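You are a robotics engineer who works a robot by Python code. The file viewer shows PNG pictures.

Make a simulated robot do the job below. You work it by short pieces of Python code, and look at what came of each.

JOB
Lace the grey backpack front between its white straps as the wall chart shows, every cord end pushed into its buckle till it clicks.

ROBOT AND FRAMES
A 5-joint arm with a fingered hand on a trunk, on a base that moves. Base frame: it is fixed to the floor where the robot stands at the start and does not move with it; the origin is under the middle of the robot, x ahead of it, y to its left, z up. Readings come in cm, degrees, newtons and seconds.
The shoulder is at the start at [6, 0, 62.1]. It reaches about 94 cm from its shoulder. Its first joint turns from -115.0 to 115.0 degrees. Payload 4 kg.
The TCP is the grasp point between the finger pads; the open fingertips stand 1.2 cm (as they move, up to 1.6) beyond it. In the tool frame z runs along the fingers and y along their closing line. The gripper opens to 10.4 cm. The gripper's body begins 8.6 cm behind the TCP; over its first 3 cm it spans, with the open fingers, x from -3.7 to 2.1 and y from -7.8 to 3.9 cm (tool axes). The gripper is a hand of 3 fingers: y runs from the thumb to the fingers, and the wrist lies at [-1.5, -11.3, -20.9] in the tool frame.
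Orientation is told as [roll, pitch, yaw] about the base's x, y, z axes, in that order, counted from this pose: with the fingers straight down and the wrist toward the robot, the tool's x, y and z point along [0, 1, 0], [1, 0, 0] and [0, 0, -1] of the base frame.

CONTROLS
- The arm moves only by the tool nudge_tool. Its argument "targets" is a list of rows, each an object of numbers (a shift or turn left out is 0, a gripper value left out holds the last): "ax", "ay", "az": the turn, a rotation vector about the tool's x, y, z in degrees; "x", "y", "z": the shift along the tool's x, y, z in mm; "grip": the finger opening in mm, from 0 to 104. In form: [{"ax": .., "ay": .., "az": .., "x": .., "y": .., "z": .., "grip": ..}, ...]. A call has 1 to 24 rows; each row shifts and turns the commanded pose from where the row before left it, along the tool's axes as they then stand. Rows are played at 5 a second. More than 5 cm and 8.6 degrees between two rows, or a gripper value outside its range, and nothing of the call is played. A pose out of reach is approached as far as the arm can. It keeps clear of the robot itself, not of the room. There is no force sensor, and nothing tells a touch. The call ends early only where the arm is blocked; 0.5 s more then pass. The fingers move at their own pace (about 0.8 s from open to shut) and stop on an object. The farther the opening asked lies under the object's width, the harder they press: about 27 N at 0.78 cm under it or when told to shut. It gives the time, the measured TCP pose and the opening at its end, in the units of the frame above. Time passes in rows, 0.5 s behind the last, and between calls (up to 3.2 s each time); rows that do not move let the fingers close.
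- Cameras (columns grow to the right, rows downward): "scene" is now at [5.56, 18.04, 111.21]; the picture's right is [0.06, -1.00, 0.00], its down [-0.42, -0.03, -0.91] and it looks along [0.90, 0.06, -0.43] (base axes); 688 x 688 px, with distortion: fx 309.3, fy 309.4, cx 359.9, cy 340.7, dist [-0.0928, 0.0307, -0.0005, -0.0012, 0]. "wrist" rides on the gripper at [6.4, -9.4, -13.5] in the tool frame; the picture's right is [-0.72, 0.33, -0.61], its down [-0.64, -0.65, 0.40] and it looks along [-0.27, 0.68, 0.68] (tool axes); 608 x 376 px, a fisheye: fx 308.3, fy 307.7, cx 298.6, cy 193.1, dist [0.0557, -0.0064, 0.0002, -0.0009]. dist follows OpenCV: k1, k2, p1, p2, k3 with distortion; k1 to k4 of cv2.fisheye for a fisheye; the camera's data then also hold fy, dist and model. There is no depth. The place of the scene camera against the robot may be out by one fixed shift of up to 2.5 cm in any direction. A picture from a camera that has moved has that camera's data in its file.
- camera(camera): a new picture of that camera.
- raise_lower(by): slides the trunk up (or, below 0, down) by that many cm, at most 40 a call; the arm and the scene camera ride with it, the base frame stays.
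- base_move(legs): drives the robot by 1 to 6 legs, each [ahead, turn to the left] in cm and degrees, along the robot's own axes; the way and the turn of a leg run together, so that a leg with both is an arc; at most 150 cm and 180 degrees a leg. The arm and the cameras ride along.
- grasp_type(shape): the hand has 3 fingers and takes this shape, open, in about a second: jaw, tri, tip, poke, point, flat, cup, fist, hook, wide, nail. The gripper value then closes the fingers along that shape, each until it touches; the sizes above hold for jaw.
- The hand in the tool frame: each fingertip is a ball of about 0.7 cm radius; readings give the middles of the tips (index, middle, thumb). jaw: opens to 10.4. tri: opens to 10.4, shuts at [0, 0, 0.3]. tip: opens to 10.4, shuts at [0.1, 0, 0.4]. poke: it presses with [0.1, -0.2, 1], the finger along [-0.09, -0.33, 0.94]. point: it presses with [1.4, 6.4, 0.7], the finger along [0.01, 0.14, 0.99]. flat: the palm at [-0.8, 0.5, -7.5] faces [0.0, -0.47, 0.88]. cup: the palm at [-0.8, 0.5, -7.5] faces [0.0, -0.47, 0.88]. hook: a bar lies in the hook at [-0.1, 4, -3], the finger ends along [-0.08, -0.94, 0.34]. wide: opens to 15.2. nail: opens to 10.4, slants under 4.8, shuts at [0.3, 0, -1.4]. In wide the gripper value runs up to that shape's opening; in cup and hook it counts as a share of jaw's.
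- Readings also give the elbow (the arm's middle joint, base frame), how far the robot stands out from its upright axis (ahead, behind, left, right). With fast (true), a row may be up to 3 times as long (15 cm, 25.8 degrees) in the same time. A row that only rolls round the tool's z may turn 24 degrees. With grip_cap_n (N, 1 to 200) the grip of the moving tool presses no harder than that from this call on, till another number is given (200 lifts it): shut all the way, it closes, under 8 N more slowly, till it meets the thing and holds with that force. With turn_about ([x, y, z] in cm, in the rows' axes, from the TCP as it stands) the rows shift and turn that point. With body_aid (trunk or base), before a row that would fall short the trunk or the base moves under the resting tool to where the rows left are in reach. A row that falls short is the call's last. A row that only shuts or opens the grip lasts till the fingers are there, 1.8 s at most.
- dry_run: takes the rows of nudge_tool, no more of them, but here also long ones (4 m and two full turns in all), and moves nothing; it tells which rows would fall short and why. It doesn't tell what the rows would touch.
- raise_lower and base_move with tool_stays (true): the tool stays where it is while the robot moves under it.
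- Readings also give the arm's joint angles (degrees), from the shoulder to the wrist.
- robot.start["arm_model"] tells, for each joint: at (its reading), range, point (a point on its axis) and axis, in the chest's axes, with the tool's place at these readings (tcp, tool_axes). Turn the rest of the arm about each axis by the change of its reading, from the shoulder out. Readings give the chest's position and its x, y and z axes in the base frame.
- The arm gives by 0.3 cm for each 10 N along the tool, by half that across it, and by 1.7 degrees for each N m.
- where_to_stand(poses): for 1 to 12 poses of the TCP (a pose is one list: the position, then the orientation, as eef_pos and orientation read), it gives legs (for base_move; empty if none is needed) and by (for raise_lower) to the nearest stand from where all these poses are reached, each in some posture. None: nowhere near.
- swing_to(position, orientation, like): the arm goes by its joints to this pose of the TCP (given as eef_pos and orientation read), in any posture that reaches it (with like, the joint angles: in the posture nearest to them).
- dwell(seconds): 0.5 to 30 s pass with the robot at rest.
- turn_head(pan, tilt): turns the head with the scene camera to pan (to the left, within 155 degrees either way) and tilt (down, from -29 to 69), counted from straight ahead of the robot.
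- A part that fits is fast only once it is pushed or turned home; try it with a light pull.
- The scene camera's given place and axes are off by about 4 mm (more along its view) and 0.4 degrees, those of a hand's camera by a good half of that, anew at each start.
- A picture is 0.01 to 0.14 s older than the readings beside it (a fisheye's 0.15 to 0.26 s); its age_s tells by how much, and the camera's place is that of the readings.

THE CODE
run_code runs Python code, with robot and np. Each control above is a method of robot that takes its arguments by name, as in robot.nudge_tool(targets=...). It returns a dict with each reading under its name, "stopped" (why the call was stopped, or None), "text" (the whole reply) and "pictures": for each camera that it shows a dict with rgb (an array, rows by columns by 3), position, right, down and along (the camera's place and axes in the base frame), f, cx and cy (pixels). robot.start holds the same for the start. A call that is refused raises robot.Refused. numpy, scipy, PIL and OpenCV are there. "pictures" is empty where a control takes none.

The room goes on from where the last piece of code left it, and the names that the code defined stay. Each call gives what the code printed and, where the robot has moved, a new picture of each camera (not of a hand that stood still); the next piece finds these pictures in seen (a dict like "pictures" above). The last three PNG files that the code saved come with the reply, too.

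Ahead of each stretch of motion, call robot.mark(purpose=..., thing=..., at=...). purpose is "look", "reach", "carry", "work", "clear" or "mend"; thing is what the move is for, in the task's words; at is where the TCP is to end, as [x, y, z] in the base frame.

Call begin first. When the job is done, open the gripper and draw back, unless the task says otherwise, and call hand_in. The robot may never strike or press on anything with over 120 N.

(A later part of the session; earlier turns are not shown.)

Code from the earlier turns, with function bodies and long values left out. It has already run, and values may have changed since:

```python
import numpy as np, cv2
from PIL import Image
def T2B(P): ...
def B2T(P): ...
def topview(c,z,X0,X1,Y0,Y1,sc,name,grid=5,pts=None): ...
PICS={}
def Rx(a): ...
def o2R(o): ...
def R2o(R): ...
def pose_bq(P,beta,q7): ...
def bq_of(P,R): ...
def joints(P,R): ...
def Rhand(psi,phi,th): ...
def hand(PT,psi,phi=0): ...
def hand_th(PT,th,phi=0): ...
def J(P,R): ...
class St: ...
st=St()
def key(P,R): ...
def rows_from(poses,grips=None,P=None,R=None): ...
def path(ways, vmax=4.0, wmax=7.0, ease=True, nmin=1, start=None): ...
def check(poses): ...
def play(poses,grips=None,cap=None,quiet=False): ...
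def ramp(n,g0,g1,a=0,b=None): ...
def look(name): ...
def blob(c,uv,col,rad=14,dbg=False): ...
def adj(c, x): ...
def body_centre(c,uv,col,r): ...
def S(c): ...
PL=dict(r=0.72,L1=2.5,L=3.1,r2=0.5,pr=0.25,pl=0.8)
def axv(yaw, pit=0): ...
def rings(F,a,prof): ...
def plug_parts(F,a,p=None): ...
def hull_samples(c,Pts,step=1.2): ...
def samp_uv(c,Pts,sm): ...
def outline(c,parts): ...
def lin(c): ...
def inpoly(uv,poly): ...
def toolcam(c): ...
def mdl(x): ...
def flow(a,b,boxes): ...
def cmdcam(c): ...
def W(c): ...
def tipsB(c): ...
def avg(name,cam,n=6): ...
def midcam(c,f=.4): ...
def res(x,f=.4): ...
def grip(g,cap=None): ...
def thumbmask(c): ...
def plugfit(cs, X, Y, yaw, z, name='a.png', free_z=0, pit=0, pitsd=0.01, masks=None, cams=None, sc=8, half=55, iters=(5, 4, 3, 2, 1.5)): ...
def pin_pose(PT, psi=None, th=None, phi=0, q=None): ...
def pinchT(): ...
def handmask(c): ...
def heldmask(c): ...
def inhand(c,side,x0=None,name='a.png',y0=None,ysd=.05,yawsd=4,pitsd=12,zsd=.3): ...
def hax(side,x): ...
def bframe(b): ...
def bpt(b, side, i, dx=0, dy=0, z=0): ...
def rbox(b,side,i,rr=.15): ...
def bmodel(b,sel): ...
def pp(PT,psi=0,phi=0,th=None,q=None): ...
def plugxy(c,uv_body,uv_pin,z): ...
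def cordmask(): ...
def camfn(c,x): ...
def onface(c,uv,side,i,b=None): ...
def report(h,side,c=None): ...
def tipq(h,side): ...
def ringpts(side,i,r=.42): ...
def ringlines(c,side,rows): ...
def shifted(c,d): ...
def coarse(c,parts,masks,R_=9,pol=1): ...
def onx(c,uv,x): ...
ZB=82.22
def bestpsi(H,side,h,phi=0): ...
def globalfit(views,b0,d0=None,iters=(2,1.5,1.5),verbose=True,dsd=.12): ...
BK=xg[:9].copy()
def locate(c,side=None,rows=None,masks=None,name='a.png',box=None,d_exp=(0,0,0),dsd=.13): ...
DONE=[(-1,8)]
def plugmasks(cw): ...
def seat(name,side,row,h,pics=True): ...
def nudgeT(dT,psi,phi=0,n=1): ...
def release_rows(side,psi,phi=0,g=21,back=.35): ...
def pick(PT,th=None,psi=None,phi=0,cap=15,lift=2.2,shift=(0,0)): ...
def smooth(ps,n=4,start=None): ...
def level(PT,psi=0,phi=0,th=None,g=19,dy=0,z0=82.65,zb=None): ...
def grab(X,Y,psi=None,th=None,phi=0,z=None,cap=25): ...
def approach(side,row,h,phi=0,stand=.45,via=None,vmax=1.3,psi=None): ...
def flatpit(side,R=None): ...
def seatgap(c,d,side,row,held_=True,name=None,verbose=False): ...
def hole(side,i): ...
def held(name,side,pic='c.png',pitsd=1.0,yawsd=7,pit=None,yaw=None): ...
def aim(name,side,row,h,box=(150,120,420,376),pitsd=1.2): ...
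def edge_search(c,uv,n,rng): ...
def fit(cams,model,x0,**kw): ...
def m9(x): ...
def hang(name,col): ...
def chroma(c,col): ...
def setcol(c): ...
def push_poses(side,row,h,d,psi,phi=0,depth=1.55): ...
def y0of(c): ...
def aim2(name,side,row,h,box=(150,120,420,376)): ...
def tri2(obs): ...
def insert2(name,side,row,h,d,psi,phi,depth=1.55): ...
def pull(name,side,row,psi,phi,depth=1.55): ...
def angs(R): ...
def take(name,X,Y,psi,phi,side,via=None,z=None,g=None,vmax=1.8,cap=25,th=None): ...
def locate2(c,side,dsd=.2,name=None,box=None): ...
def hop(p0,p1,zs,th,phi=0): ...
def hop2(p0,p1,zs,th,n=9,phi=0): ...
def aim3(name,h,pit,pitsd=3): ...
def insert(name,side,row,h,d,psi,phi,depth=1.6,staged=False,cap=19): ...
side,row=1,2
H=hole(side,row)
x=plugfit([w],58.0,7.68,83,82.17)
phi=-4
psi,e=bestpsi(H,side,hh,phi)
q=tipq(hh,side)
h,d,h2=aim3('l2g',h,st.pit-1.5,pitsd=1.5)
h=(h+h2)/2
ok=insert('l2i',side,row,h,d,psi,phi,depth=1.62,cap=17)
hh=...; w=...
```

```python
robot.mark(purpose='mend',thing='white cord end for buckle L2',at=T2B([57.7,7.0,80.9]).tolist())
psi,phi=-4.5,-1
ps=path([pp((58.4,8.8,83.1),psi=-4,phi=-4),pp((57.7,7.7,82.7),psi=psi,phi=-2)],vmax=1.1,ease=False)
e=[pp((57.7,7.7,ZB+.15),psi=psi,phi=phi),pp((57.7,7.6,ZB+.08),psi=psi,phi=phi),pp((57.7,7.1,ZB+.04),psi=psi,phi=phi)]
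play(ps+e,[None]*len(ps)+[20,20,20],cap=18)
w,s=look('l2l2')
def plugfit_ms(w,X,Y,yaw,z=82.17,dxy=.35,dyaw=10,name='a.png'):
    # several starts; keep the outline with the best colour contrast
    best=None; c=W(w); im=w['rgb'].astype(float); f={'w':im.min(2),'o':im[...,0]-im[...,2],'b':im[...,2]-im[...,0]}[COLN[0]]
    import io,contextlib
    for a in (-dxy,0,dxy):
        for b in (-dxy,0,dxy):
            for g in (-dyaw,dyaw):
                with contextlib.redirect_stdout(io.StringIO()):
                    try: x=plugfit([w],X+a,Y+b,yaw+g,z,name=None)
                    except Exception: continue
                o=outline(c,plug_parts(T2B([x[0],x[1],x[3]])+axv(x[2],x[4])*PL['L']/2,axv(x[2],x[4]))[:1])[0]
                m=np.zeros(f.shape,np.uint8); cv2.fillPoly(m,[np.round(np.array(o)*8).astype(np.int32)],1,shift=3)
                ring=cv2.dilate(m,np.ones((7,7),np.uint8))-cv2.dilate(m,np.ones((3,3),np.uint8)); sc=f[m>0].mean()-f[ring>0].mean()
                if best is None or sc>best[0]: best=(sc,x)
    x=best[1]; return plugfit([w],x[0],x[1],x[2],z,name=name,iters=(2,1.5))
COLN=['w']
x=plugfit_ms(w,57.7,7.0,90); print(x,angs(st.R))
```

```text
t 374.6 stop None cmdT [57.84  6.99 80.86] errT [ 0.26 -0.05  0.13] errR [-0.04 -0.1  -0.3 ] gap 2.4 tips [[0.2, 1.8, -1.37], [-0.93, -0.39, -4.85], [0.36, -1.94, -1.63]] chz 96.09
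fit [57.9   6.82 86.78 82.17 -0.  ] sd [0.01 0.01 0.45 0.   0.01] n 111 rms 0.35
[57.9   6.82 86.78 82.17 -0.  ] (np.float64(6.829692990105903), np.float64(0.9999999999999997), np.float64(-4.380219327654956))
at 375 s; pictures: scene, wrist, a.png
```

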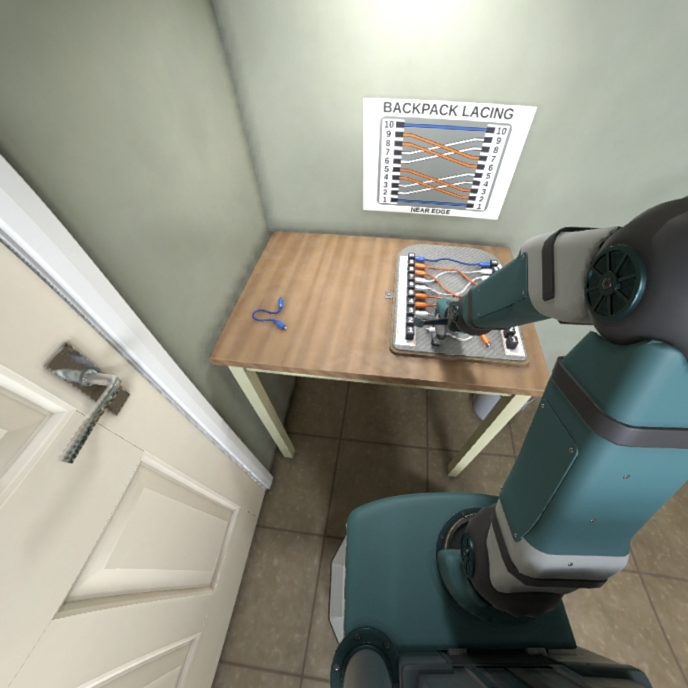

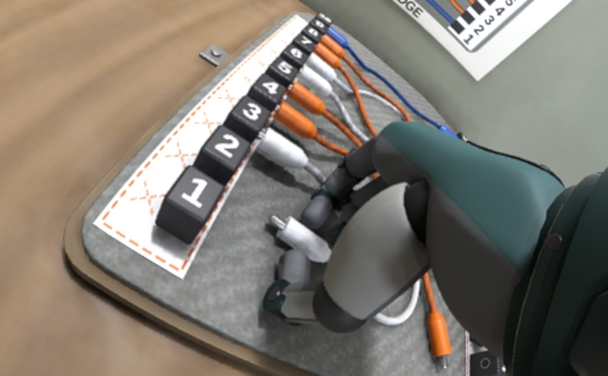

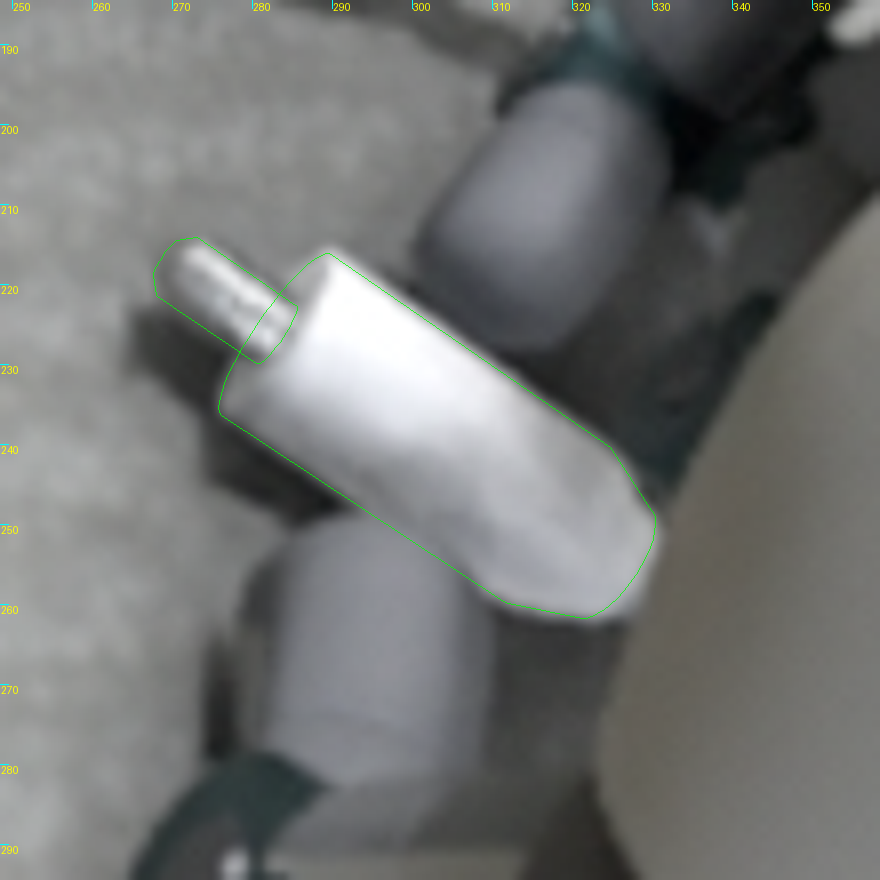

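```python
h=take('l2h3',57.85,6.72,psi,phi,side,z=ZB-.06,vmax=1.5,cap=18)
phi=-4; hh=np.array([.35,-.1,-1.3,-4,st.pit-1.5]); 
robot.mark(purpose='mend',thing='white cord end for buckle L2',at=T2B(H+[0,-2.6,-1.3]).tolist())
psi,e=bestpsi(H,side,hh,phi); q=tipq(hh,side); print(psi,e)
ps=path([pp(H+[-.6,-2.3,.1],psi=psi,phi=-3,q=q),pp(H+[-.05,-1.3,.22],psi=psi,phi=phi,q=q)],vmax=1.2,wmax=5)
play(ps+[pp(H+[-.05,y,.2],psi=psi,phi=phi,q=q) for y in (-.8,-.4)])
h,d,h2=aim3('l2j',hh,st.pit-1.5,pitsd=1.5)
```

```text
t 375.8 stop None cmdT [57.99  6.61 80.76] errT [ 0.18 -0.06  0.09] errR [-0.19 -0.19 -0.  ] gap 0.98 tips [[0.39, 0.99, -1.53], [-0.88, -0.36, -5.73], [0.38, -1.12, -1.75]] chz 96.09
fit [ 0.33 -0.06 -1.61 -1.27  6.12] sd [0.02 0.04 0.04 0.84 0.91] n 125 rms 0.31
centre [57.91  6.76 82.39] yaw 86.8 pitch 0.3 tip [58.05  9.16 82.41]
[ 0.33 -0.06 -1.61 -1.27  6.12] 6.4699884463801665
-2.0136452694732436 3.0730585052864225
t 377.6 stop None cmdT [59.02  9.11 81.85] errT [ 0.19 -0.17  0.05] errR [ 0.16 -0.01 -0.18] gap 0.72 tips [[0.29, 1.03, -1.38], [-0.92, -0.2, -5.88], [0.18, -1.11, -1.59]] chz 96.09
fit [ 0.16 -0.04 -1.26 -6.42  4.91] sd [0.03 0.04 0.05 0.92 1.21] n 118 rms 0.3
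fit [ 0.15 -0.06 -1.3  -8.18  2.32] sd [0.06 0.1  0.11 1.42 2.08] n 116 rms 0.29
offset [ 0.04 -0.01 -0.1 ] sd [0.03 0.01 0.06] n 203 rms 0.23
tip-hole [ 0.04 -0.75 -0.04] yaw err 4.5 pitch 1.8 [-3.5  4.7]
tip-hole [-0.07 -0.78  0.1 ] yaw err 6.5 pitch 4.3 [-3.4  7.8]
at 378 s; pictures: scene, wrist, c.png, b.png
```

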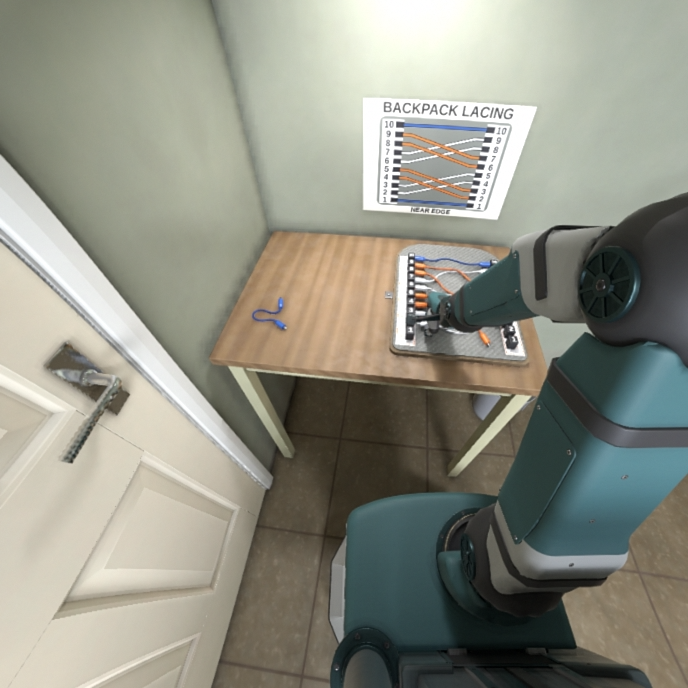

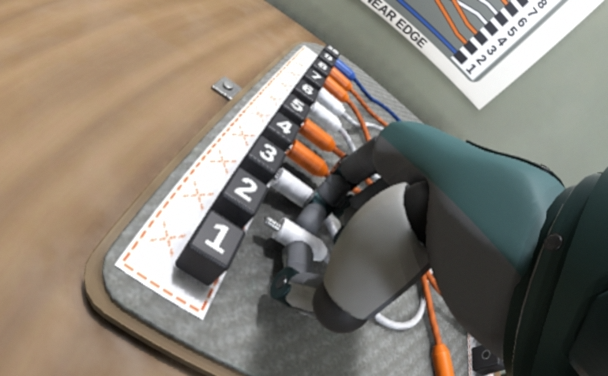

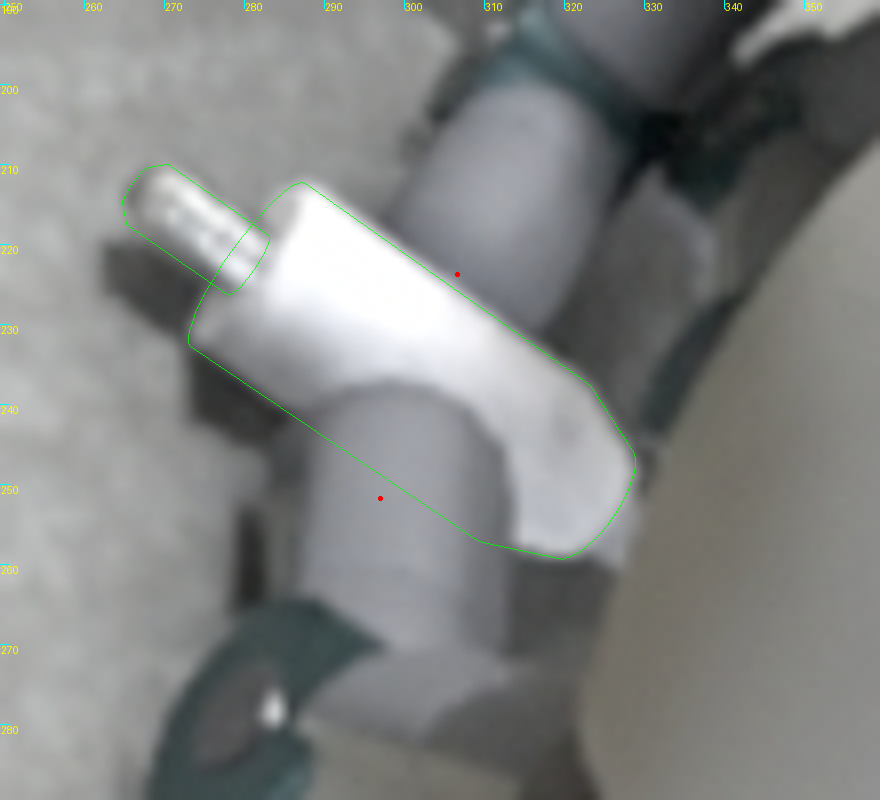

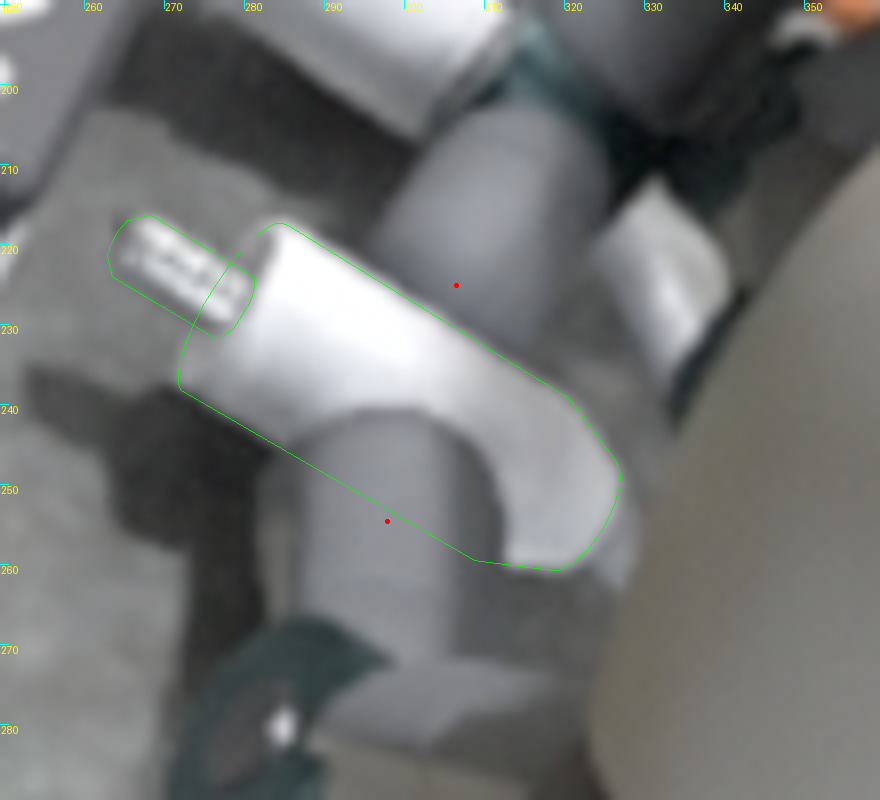

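```python
def relpush(steps,h,psi,phi,side):
    q=tipq(h,side); t0=B2T(st.P+st.R@q); return [pp(t0+np.array(v),psi=psi,phi=phi,q=q) for v in steps]
h=h*.6+h2*.4
robot.mark(purpose='work',thing='white cord end into buckle L2',at=T2B(H+[0,-1.4,-1.3]).tolist())
play(relpush([(0.02,.35,0),(0.03,.68,0)],h,psi,phi,side))
h,d,h2=aim3('l2k',h,st.pit-2,pitsd=1.5)
```

```text
t 378.4 stop None cmdT [59.05  9.8  81.83] errT [-0.03 -0.02  0.08] errR [ 0.11 -0.2  -0.28] gap 0.76 tips [[0.29, 1.03, -1.38], [-0.92, -0.2, -5.88], [0.33, -1.1, -1.55]] chz 96.09
fit [ 0.13 -0.04 -1.3  -5.75  4.57] sd [0.03 0.04 0.05 0.87 1.17] n 119 rms 0.29
fit [ 0.2  -0.14 -1.42 -6.49  3.44] sd [0.05 0.08 0.1  1.62 2.29] n 119 rms 0.28
offset [ 0.07 -0.27 -0.12] sd [0.03 0.01 0.06] n 213 rms 0.29
tip-hole [ 0.02 -0.24 -0.01] yaw err 3.9 pitch 2.9 [-2.9  4.6]
tip-hole [-0.13 -0.19  0.15] yaw err 4.8 pitch 3.9 [-2.8  5.9]
at 378 s; pictures: scene, wrist, b.png
```

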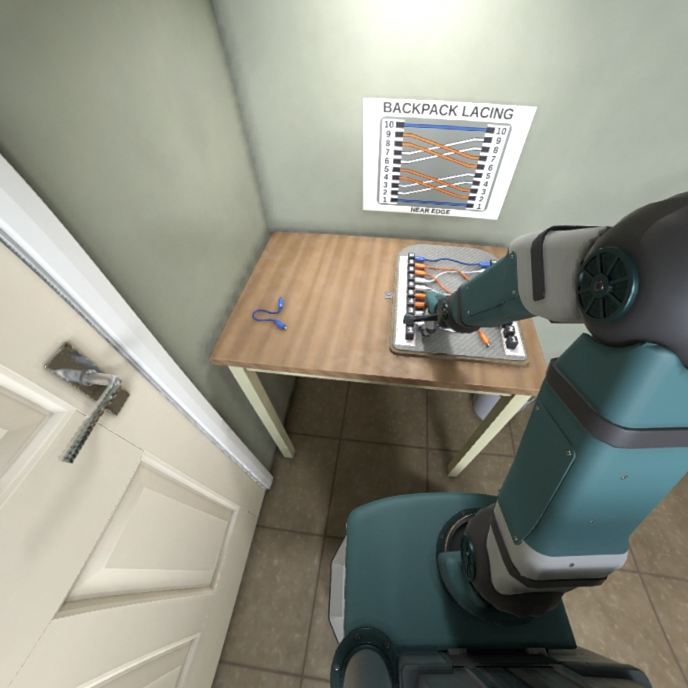

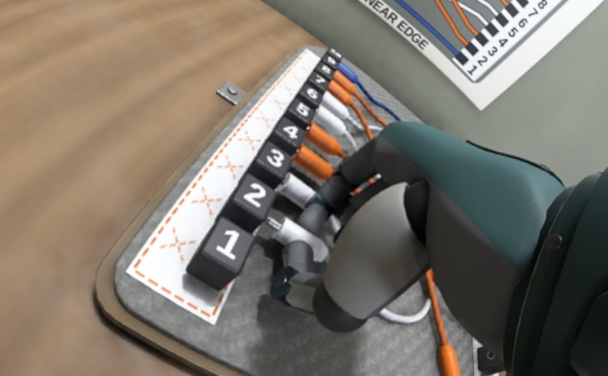

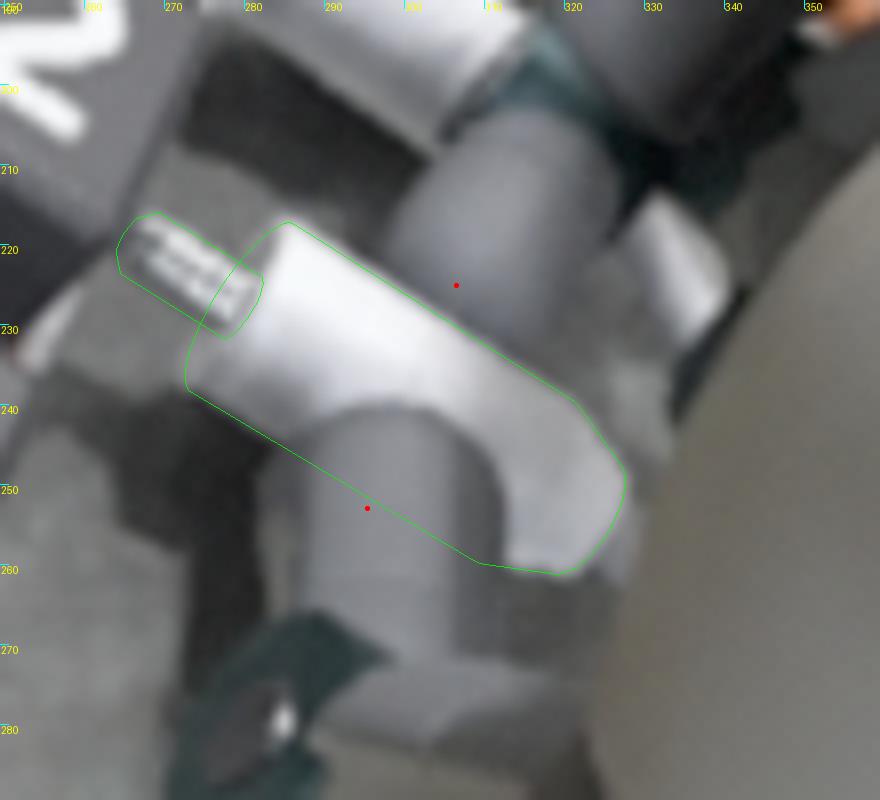

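```python
def finish(name,h,psi,phi,corr=(0,0),depth=1.62,cap=20):
    H=hole(side,row); q=tipq(h,side); ax_=bframe(BK)@[0,side,0]; t0=B2T(st.P+st.R@q); y0=(t0-H)@ax_
    a=B2T(st.R@hax(side,h)); lat=(a-ax_*(a@ax_))*(PL['L']/2+PL['pl']); c=np.array([corr[0],0,corr[1]])
    mk=lambda y,f:pp(t0+ax_*(y-y0)+c+lat*f,psi=psi,phi=phi,q=q)
    play([mk(y,f) for y,f in (((y0+.25),0),((y0+.25+.8)/2,0),(.8,.2))],cap=cap)
    w,_=look(name+'m'); hm=inhand(w,side,h,name='c.png',pitsd=3,yawsd=6,zsd=1,y0=h[1]); dm=locate2(w,side)
    tip=B2T(st.P+st.R@tipq(hm,side))+dm-H; print('half way: tip',tip,'slip %.2f'%((h[0]-hm[0])*side))
    if tip[1]*side<.2: print('STALLED?'); return False
    play([mk(y,f) for y,f in ((1.1,.6),((1.1+depth)/2,.8),(depth,.9))],cap=cap)
    w,_=look(name+'a'); d2=locate2(w,side); g=seatgap(w,d2,side,row,name='a.png'); print('pushed: gap',g,'d',d2)
    if abs(g[0])>.12 or abs(g[1])>.2: print('NOT SEATED?'); return False
    return pull(name,side,row,psi,phi,depth)
h=h*.6+h2*.4
ok=finish('l2n',h,psi,phi,corr=(.05,0),depth=1.6); print(ok)
```

```text
t 379.3 stop None cmdT [59.06 10.55 81.83] errT [ 0.07 -0.31  0.18] errR [ 0.31 -0.31 -0.56] gap 0.7 tips [[0.29, 1.03, -1.38], [-0.92, -0.2, -5.88], [0.12, -1.1, -1.59]] chz 96.06
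fit [ 0.1  -0.08 -1.38 -6.59  5.48] sd [0.03 0.04 0.05 1.35 1.82] n 113 rms 0.28
offset [ 0.07 -0.13 -0.11] sd [0.03 0.01 0.07] n 247 rms 0.36
half way: tip [0.01 0.33 0.05] slip 0.06
t 380.1 stop None cmdT [58.94 11.37 81.89] errT [ 0.06 -0.62  0.11] errR [ 0.22 -0.31 -0.47] gap 0.7 tips [[0.29, 1.03, -1.38], [-0.92, -0.2, -5.88], [0.12, -1.1, -1.59]] chz 96.06
offset [ 0.11 -0.05 -0.08] sd [0.03 0.01 0.07] n 259 rms 0.36
pushed: gap [-0.08  0.06  0.06] d [ 0.14 -0.61 -0.16]
t 381.2 stop None cmdT [58.94 10.24 81.89] errT [0.19 0.11 0.1 ] errR [-0.03 -0.5   0.01] gap 0.7 tips [[0.29, 1.03, -1.38], [-0.92, -0.2, -5.88], [0.39, -1.29, -1.52]] chz 96.01
offset [ 0.09  0.18 -0.05] sd [0.03 0.01 0.06] n 254 rms 0.19
pulled: gap [0.03 0.03 0.02] hand held back by 0.18
True
at 381 s; pictures: scene, wrist, c.png, a.png, b.png
```

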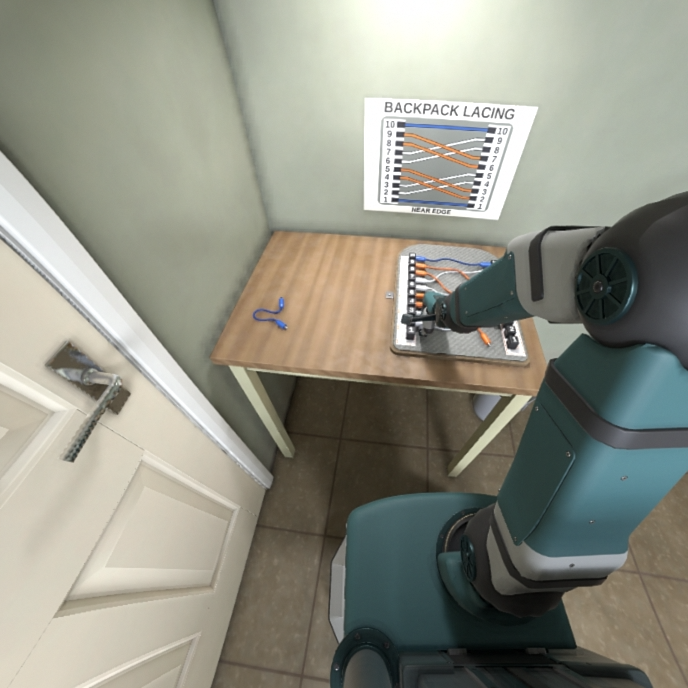

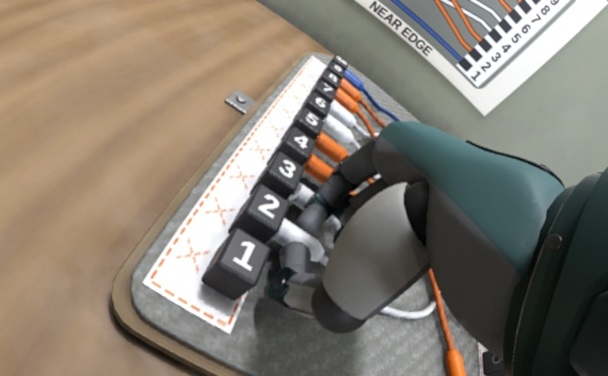

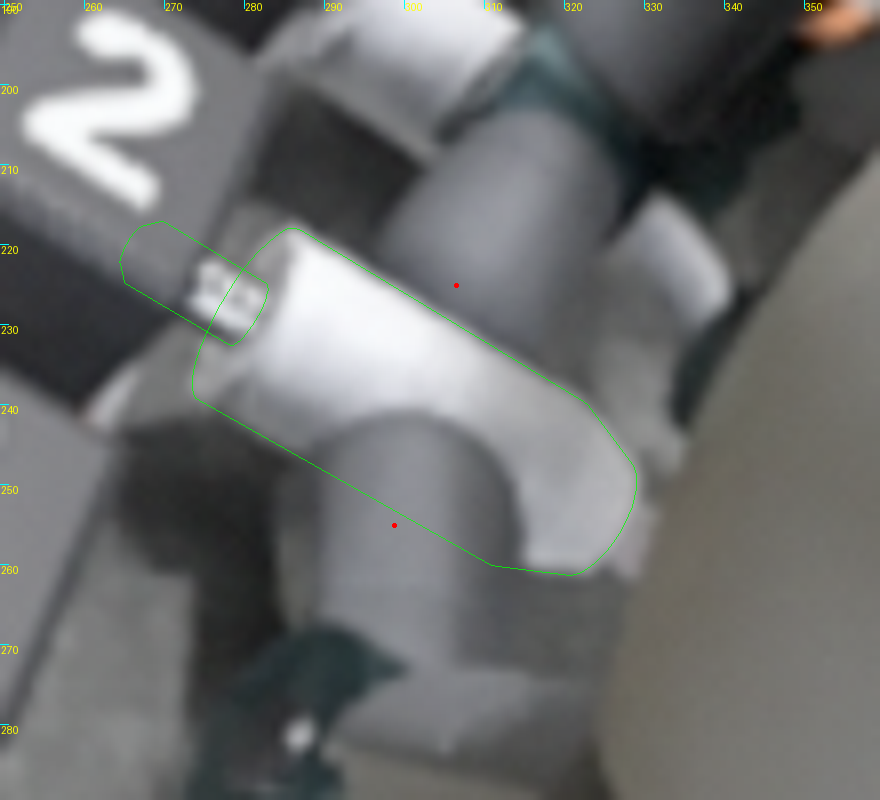

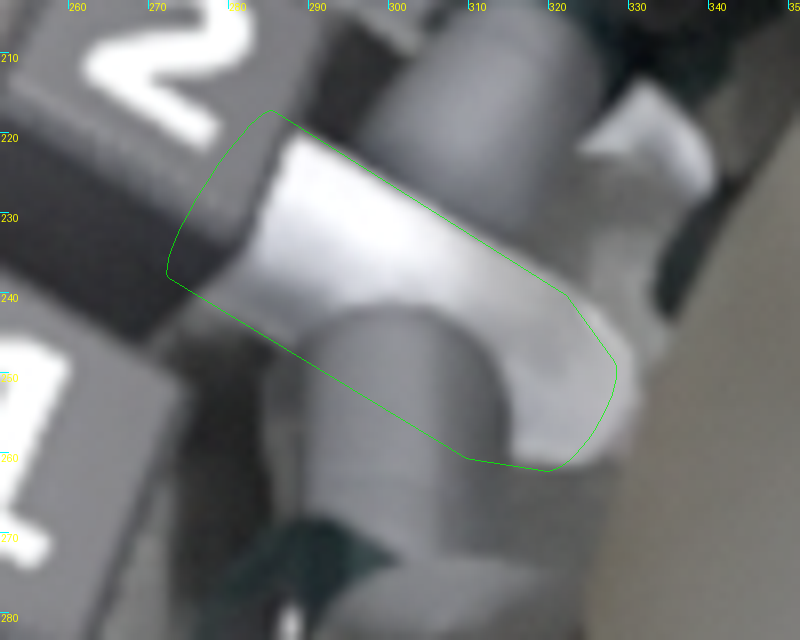

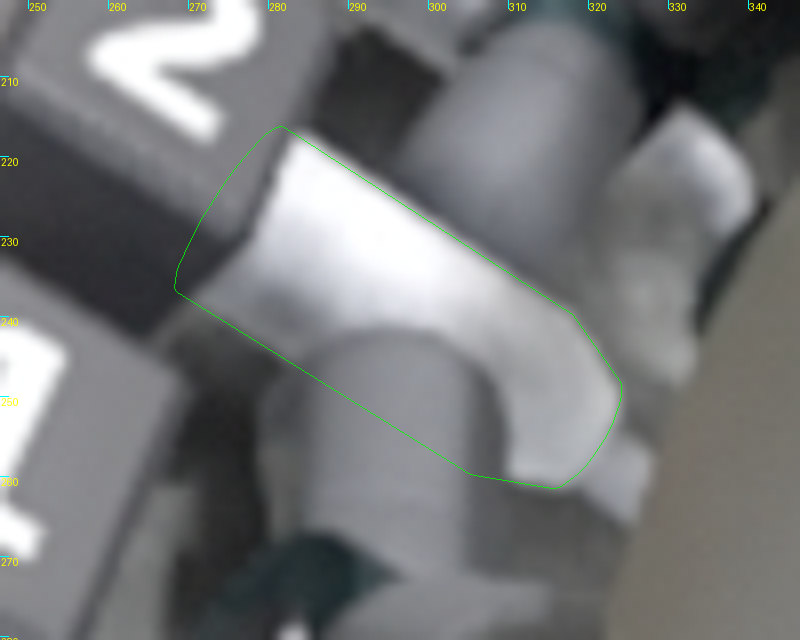

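```python
DONE.append((1,2)); setcol('o'); COLN[0]='o'
x=plugfit([PICS['wl2l2'],PICS['sl2l2']],56.8,-5.3,195,82.17,half=30,iters=(8,6,5,4,3,2,1.5)); print(x)
topview(S(PICS['sl2nb']),81.8,48,72,-16,16,26,'t.png')
topview(W(PICS['wl2l2']),81.9,48,72,-16,16,26,'b.png')
```

```text
fit [ 56.67  -4.98 202.62  82.17   0.  ] sd [0.13 0.07 3.69 0.   0.01] n 28 rms 0.22
[ 56.67  -4.98 202.62  82.17   0.  ]
at 381 s; pictures: a.png, t.png, b.png
```

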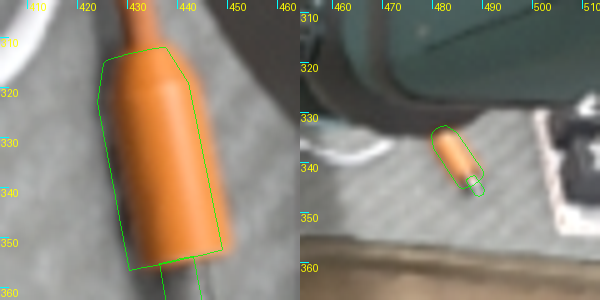

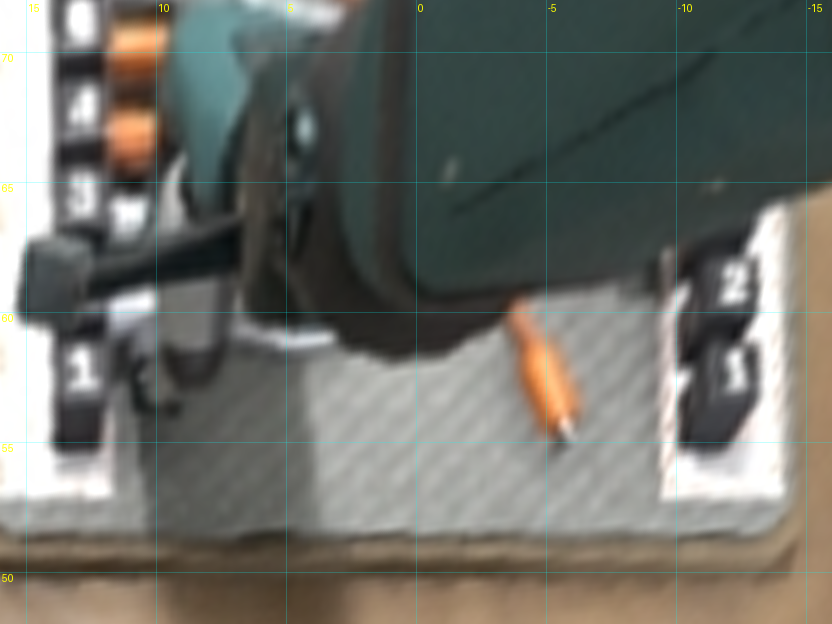

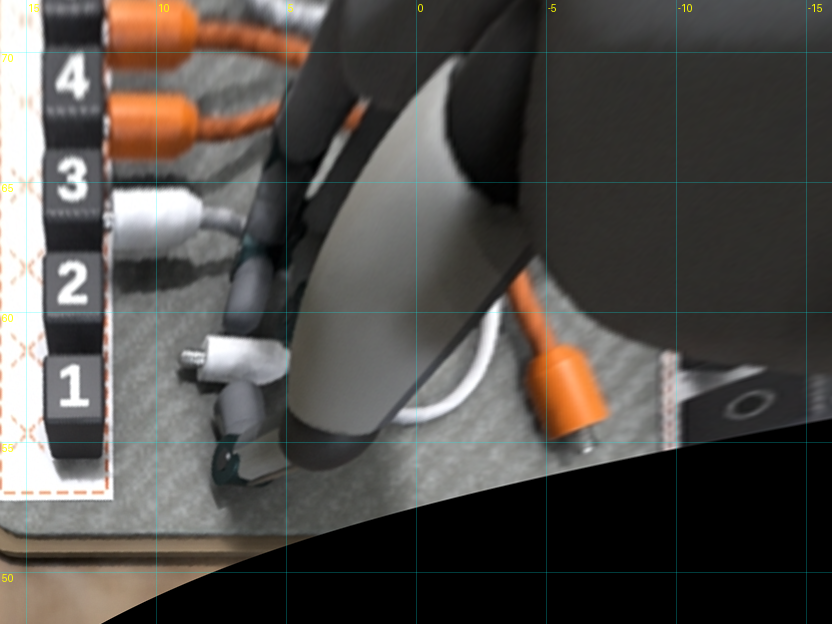

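```python
robot.mark(purpose='clear',thing='white cord end in buckle L2',at=T2B([58.8,10,84.5]).tolist())
ps,gs,p0=release_rows(side,psi,phi,g=19)
up=path([pp(p0+[-.3,-.4,2.0],psi=psi,phi=phi)],start=ps[-1],vmax=1.2,ease=False)
play(ps+up,gs+[None]*len(up),cap=18)
X,Y=56.7,-5.1; psi,phi=-33,-1; side,row=-1,2
robot.mark(purpose='reach',thing='orange cord, end for buckle R2',at=T2B([X,Y,80.9]).tolist())
ps=path([pp((57.5,2,87),psi=-18,phi=-2),pp((X,Y,85.6),psi=psi,phi=phi)],vmax=3.2)
play(ps,ramp(len(ps),19,30))
w,s=look('r2v'); x=plugfit_ms(w,X,Y,203); print(x,angs(st.R))
```

```text
t 382.7 stop None cmdT [58.64 10.19 83.89] errT [ 0.31 -0.09 -0.02] errR [ 0.1  -0.   -0.28] gap 1.93 tips [[0.24, 1.7, -1.35], [-0.9, -0.3, -5.22], [0.3, -1.8, -1.41]] chz 96.05
t 384.5 stop None cmdT [56.91 -5.04 84.21] errT [0.19 0.05 0.  ] errR [ 0.04 -0.14  0.  ] gap 2.98 tips [[0.21, 2.14, -1.43], [-0.93, -0.35, -4.76], [0.14, -2.33, -1.43]] chz 96.06
fit [ 56.8   -5.09 198.7   82.17   0.  ] sd [0.02 0.02 1.54 0.   0.01] n 60 rms 0.38
[ 56.8   -5.09 198.7   82.17   0.  ] (np.float64(17.285707225088633), np.float64(0.999999999999996), np.float64(-32.688775186198924))
at 385 s; pictures: scene, wrist, a.png
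```

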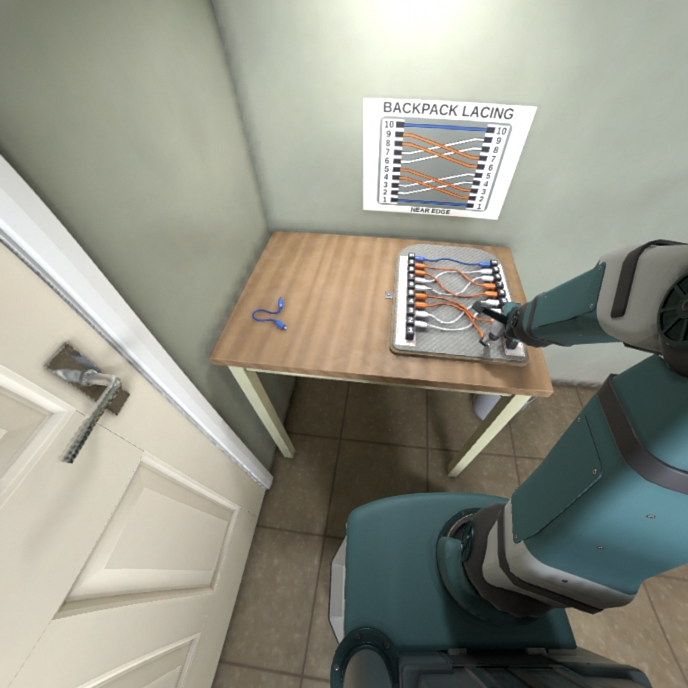

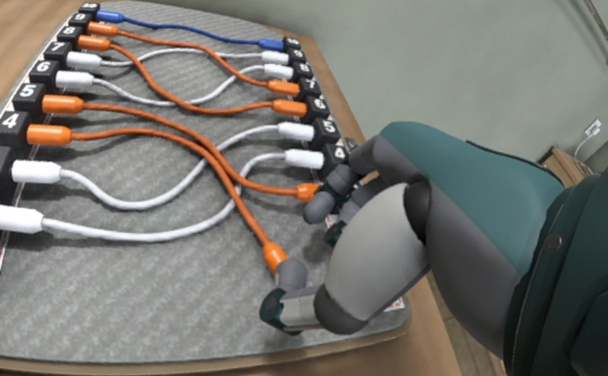

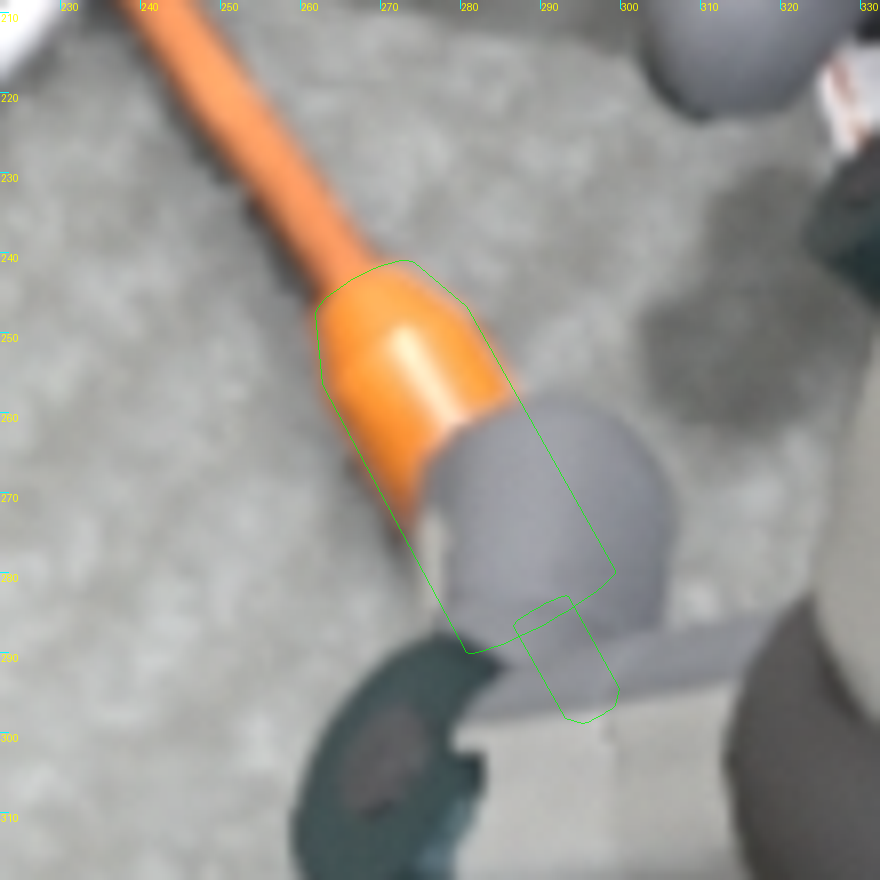

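```python
print(pinchT(), angs(st.R), psi, phi, side,row)
w,s=look('c0')
```

```text
[56.7 -5.1 85.6] (np.float64(17.285707225088633), np.float64(0.999999999999996), np.float64(-32.688775186198924)) -33 -1 -1 2
at 385 s; pictures: none, as the robot has not moved
```

```python
Image.fromarray(w['rgb']).resize((1216,752),Image.LANCZOS).save('a.png')
topview(S(s),82.3,48,90,-20,22,20,'b.png')
Image.fromarray(s['rgb']).resize((1032,1032),Image.LANCZOS).save('c.png')
print(PL)
```

```text
{'r': 0.66, 'L1': 2.43, 'L': 2.97, 'r2': 0.46, 'pr': 0.24, 'pl': 0.92}
at 385 s; pictures: a.png, b.png, c.png
```

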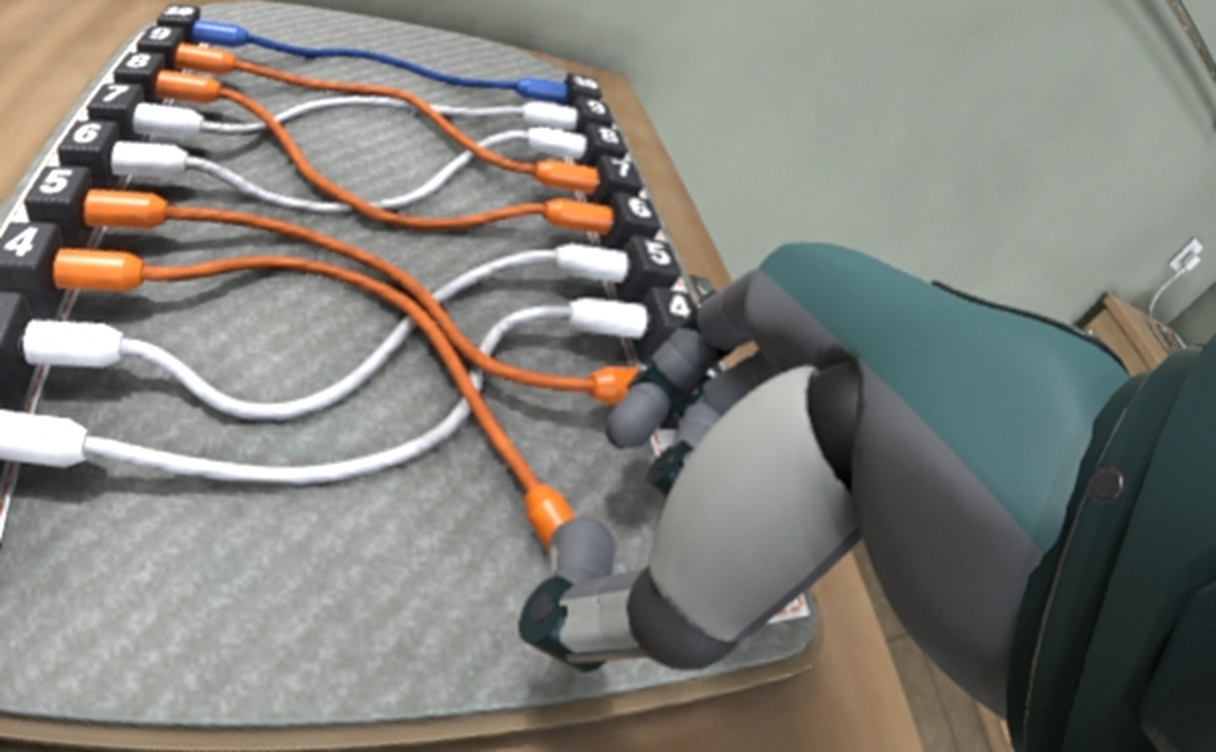

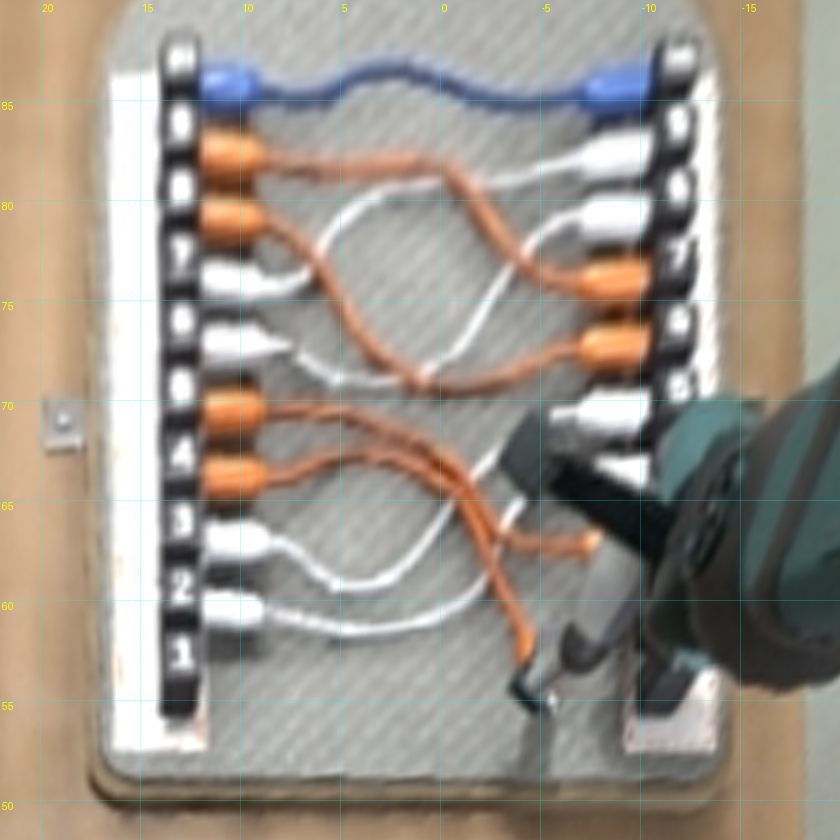

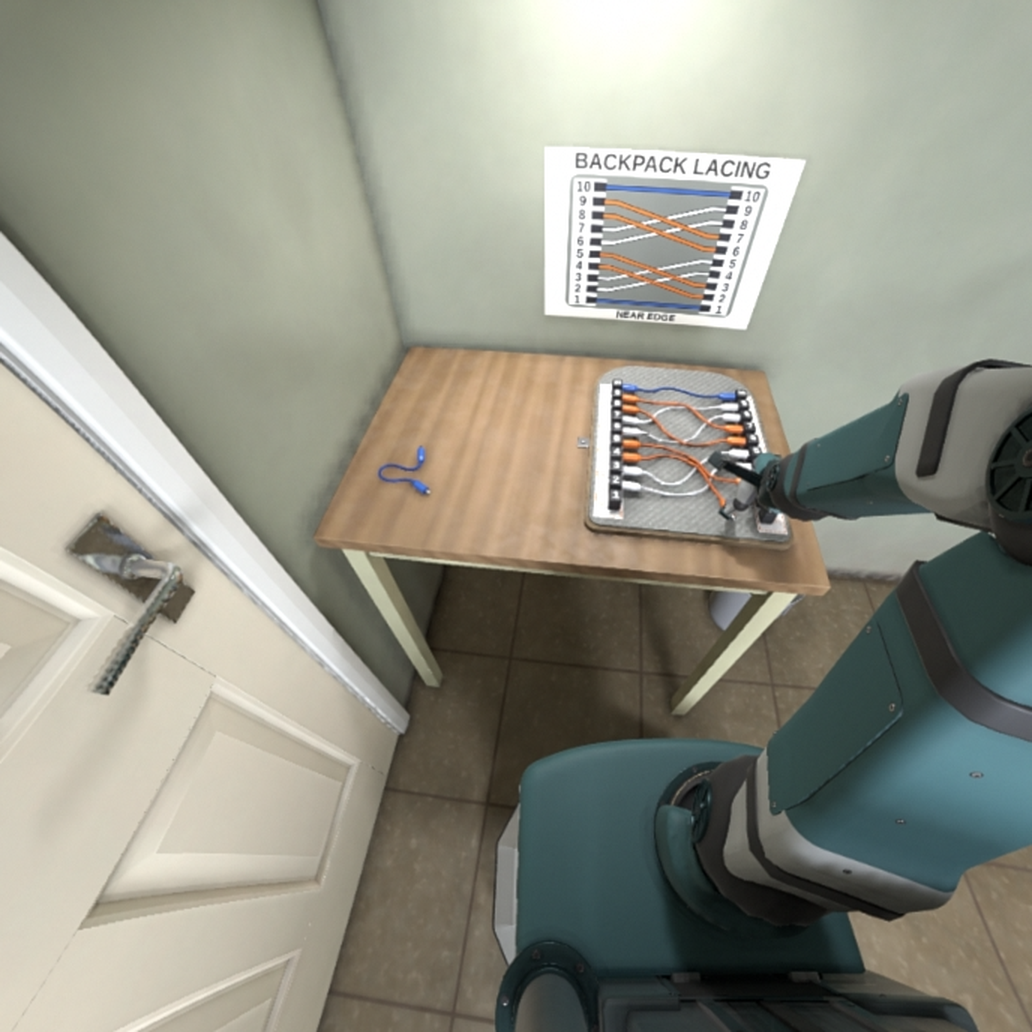

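```python
robot.mark(purpose='reach',thing='free end of the orange cord from L4',at=[float(v) for v in T2B([56.8,-5.1,82.2])])
ps=path([pp((56.8,-5.09,ZB-.05),psi=psi,phi=phi)],vmax=1.6)
play(ps+[ps[-1]]*5,[None]*len(ps)+[0]*5,cap=18)
h=held('r2p',side); print(h,st.pit)
w=PICS['wr2p']; Image.fromarray(w['rgb']).resize((1216,752),Image.LANCZOS).save('a.png')
```

```text
t 387.1 stop None cmdT [57.01 -5.03 80.78] errT [0.09 0.06 0.21] errR [ 0.01 -0.13  0.  ] gap 1.06 tips [[0.44, 0.59, -1.37], [-0.95, -0.46, -4.82], [0.29, -1.84, -1.58]] chz 95.94
fit [  0.2   -0.1   -0.68  -2.74 -16.99] sd [0.03 0.05 0.06 1.5  0.97] n 96 rms 0.37
centre [56.91 -4.98 81.48] yaw -125.6 pitch -0.4 tip [55.51 -6.94 81.46]
[  0.2   -0.1   -0.68  -2.74 -16.99] -17.32242644451044
at 387 s; pictures: scene, wrist, c.png, a.png
```

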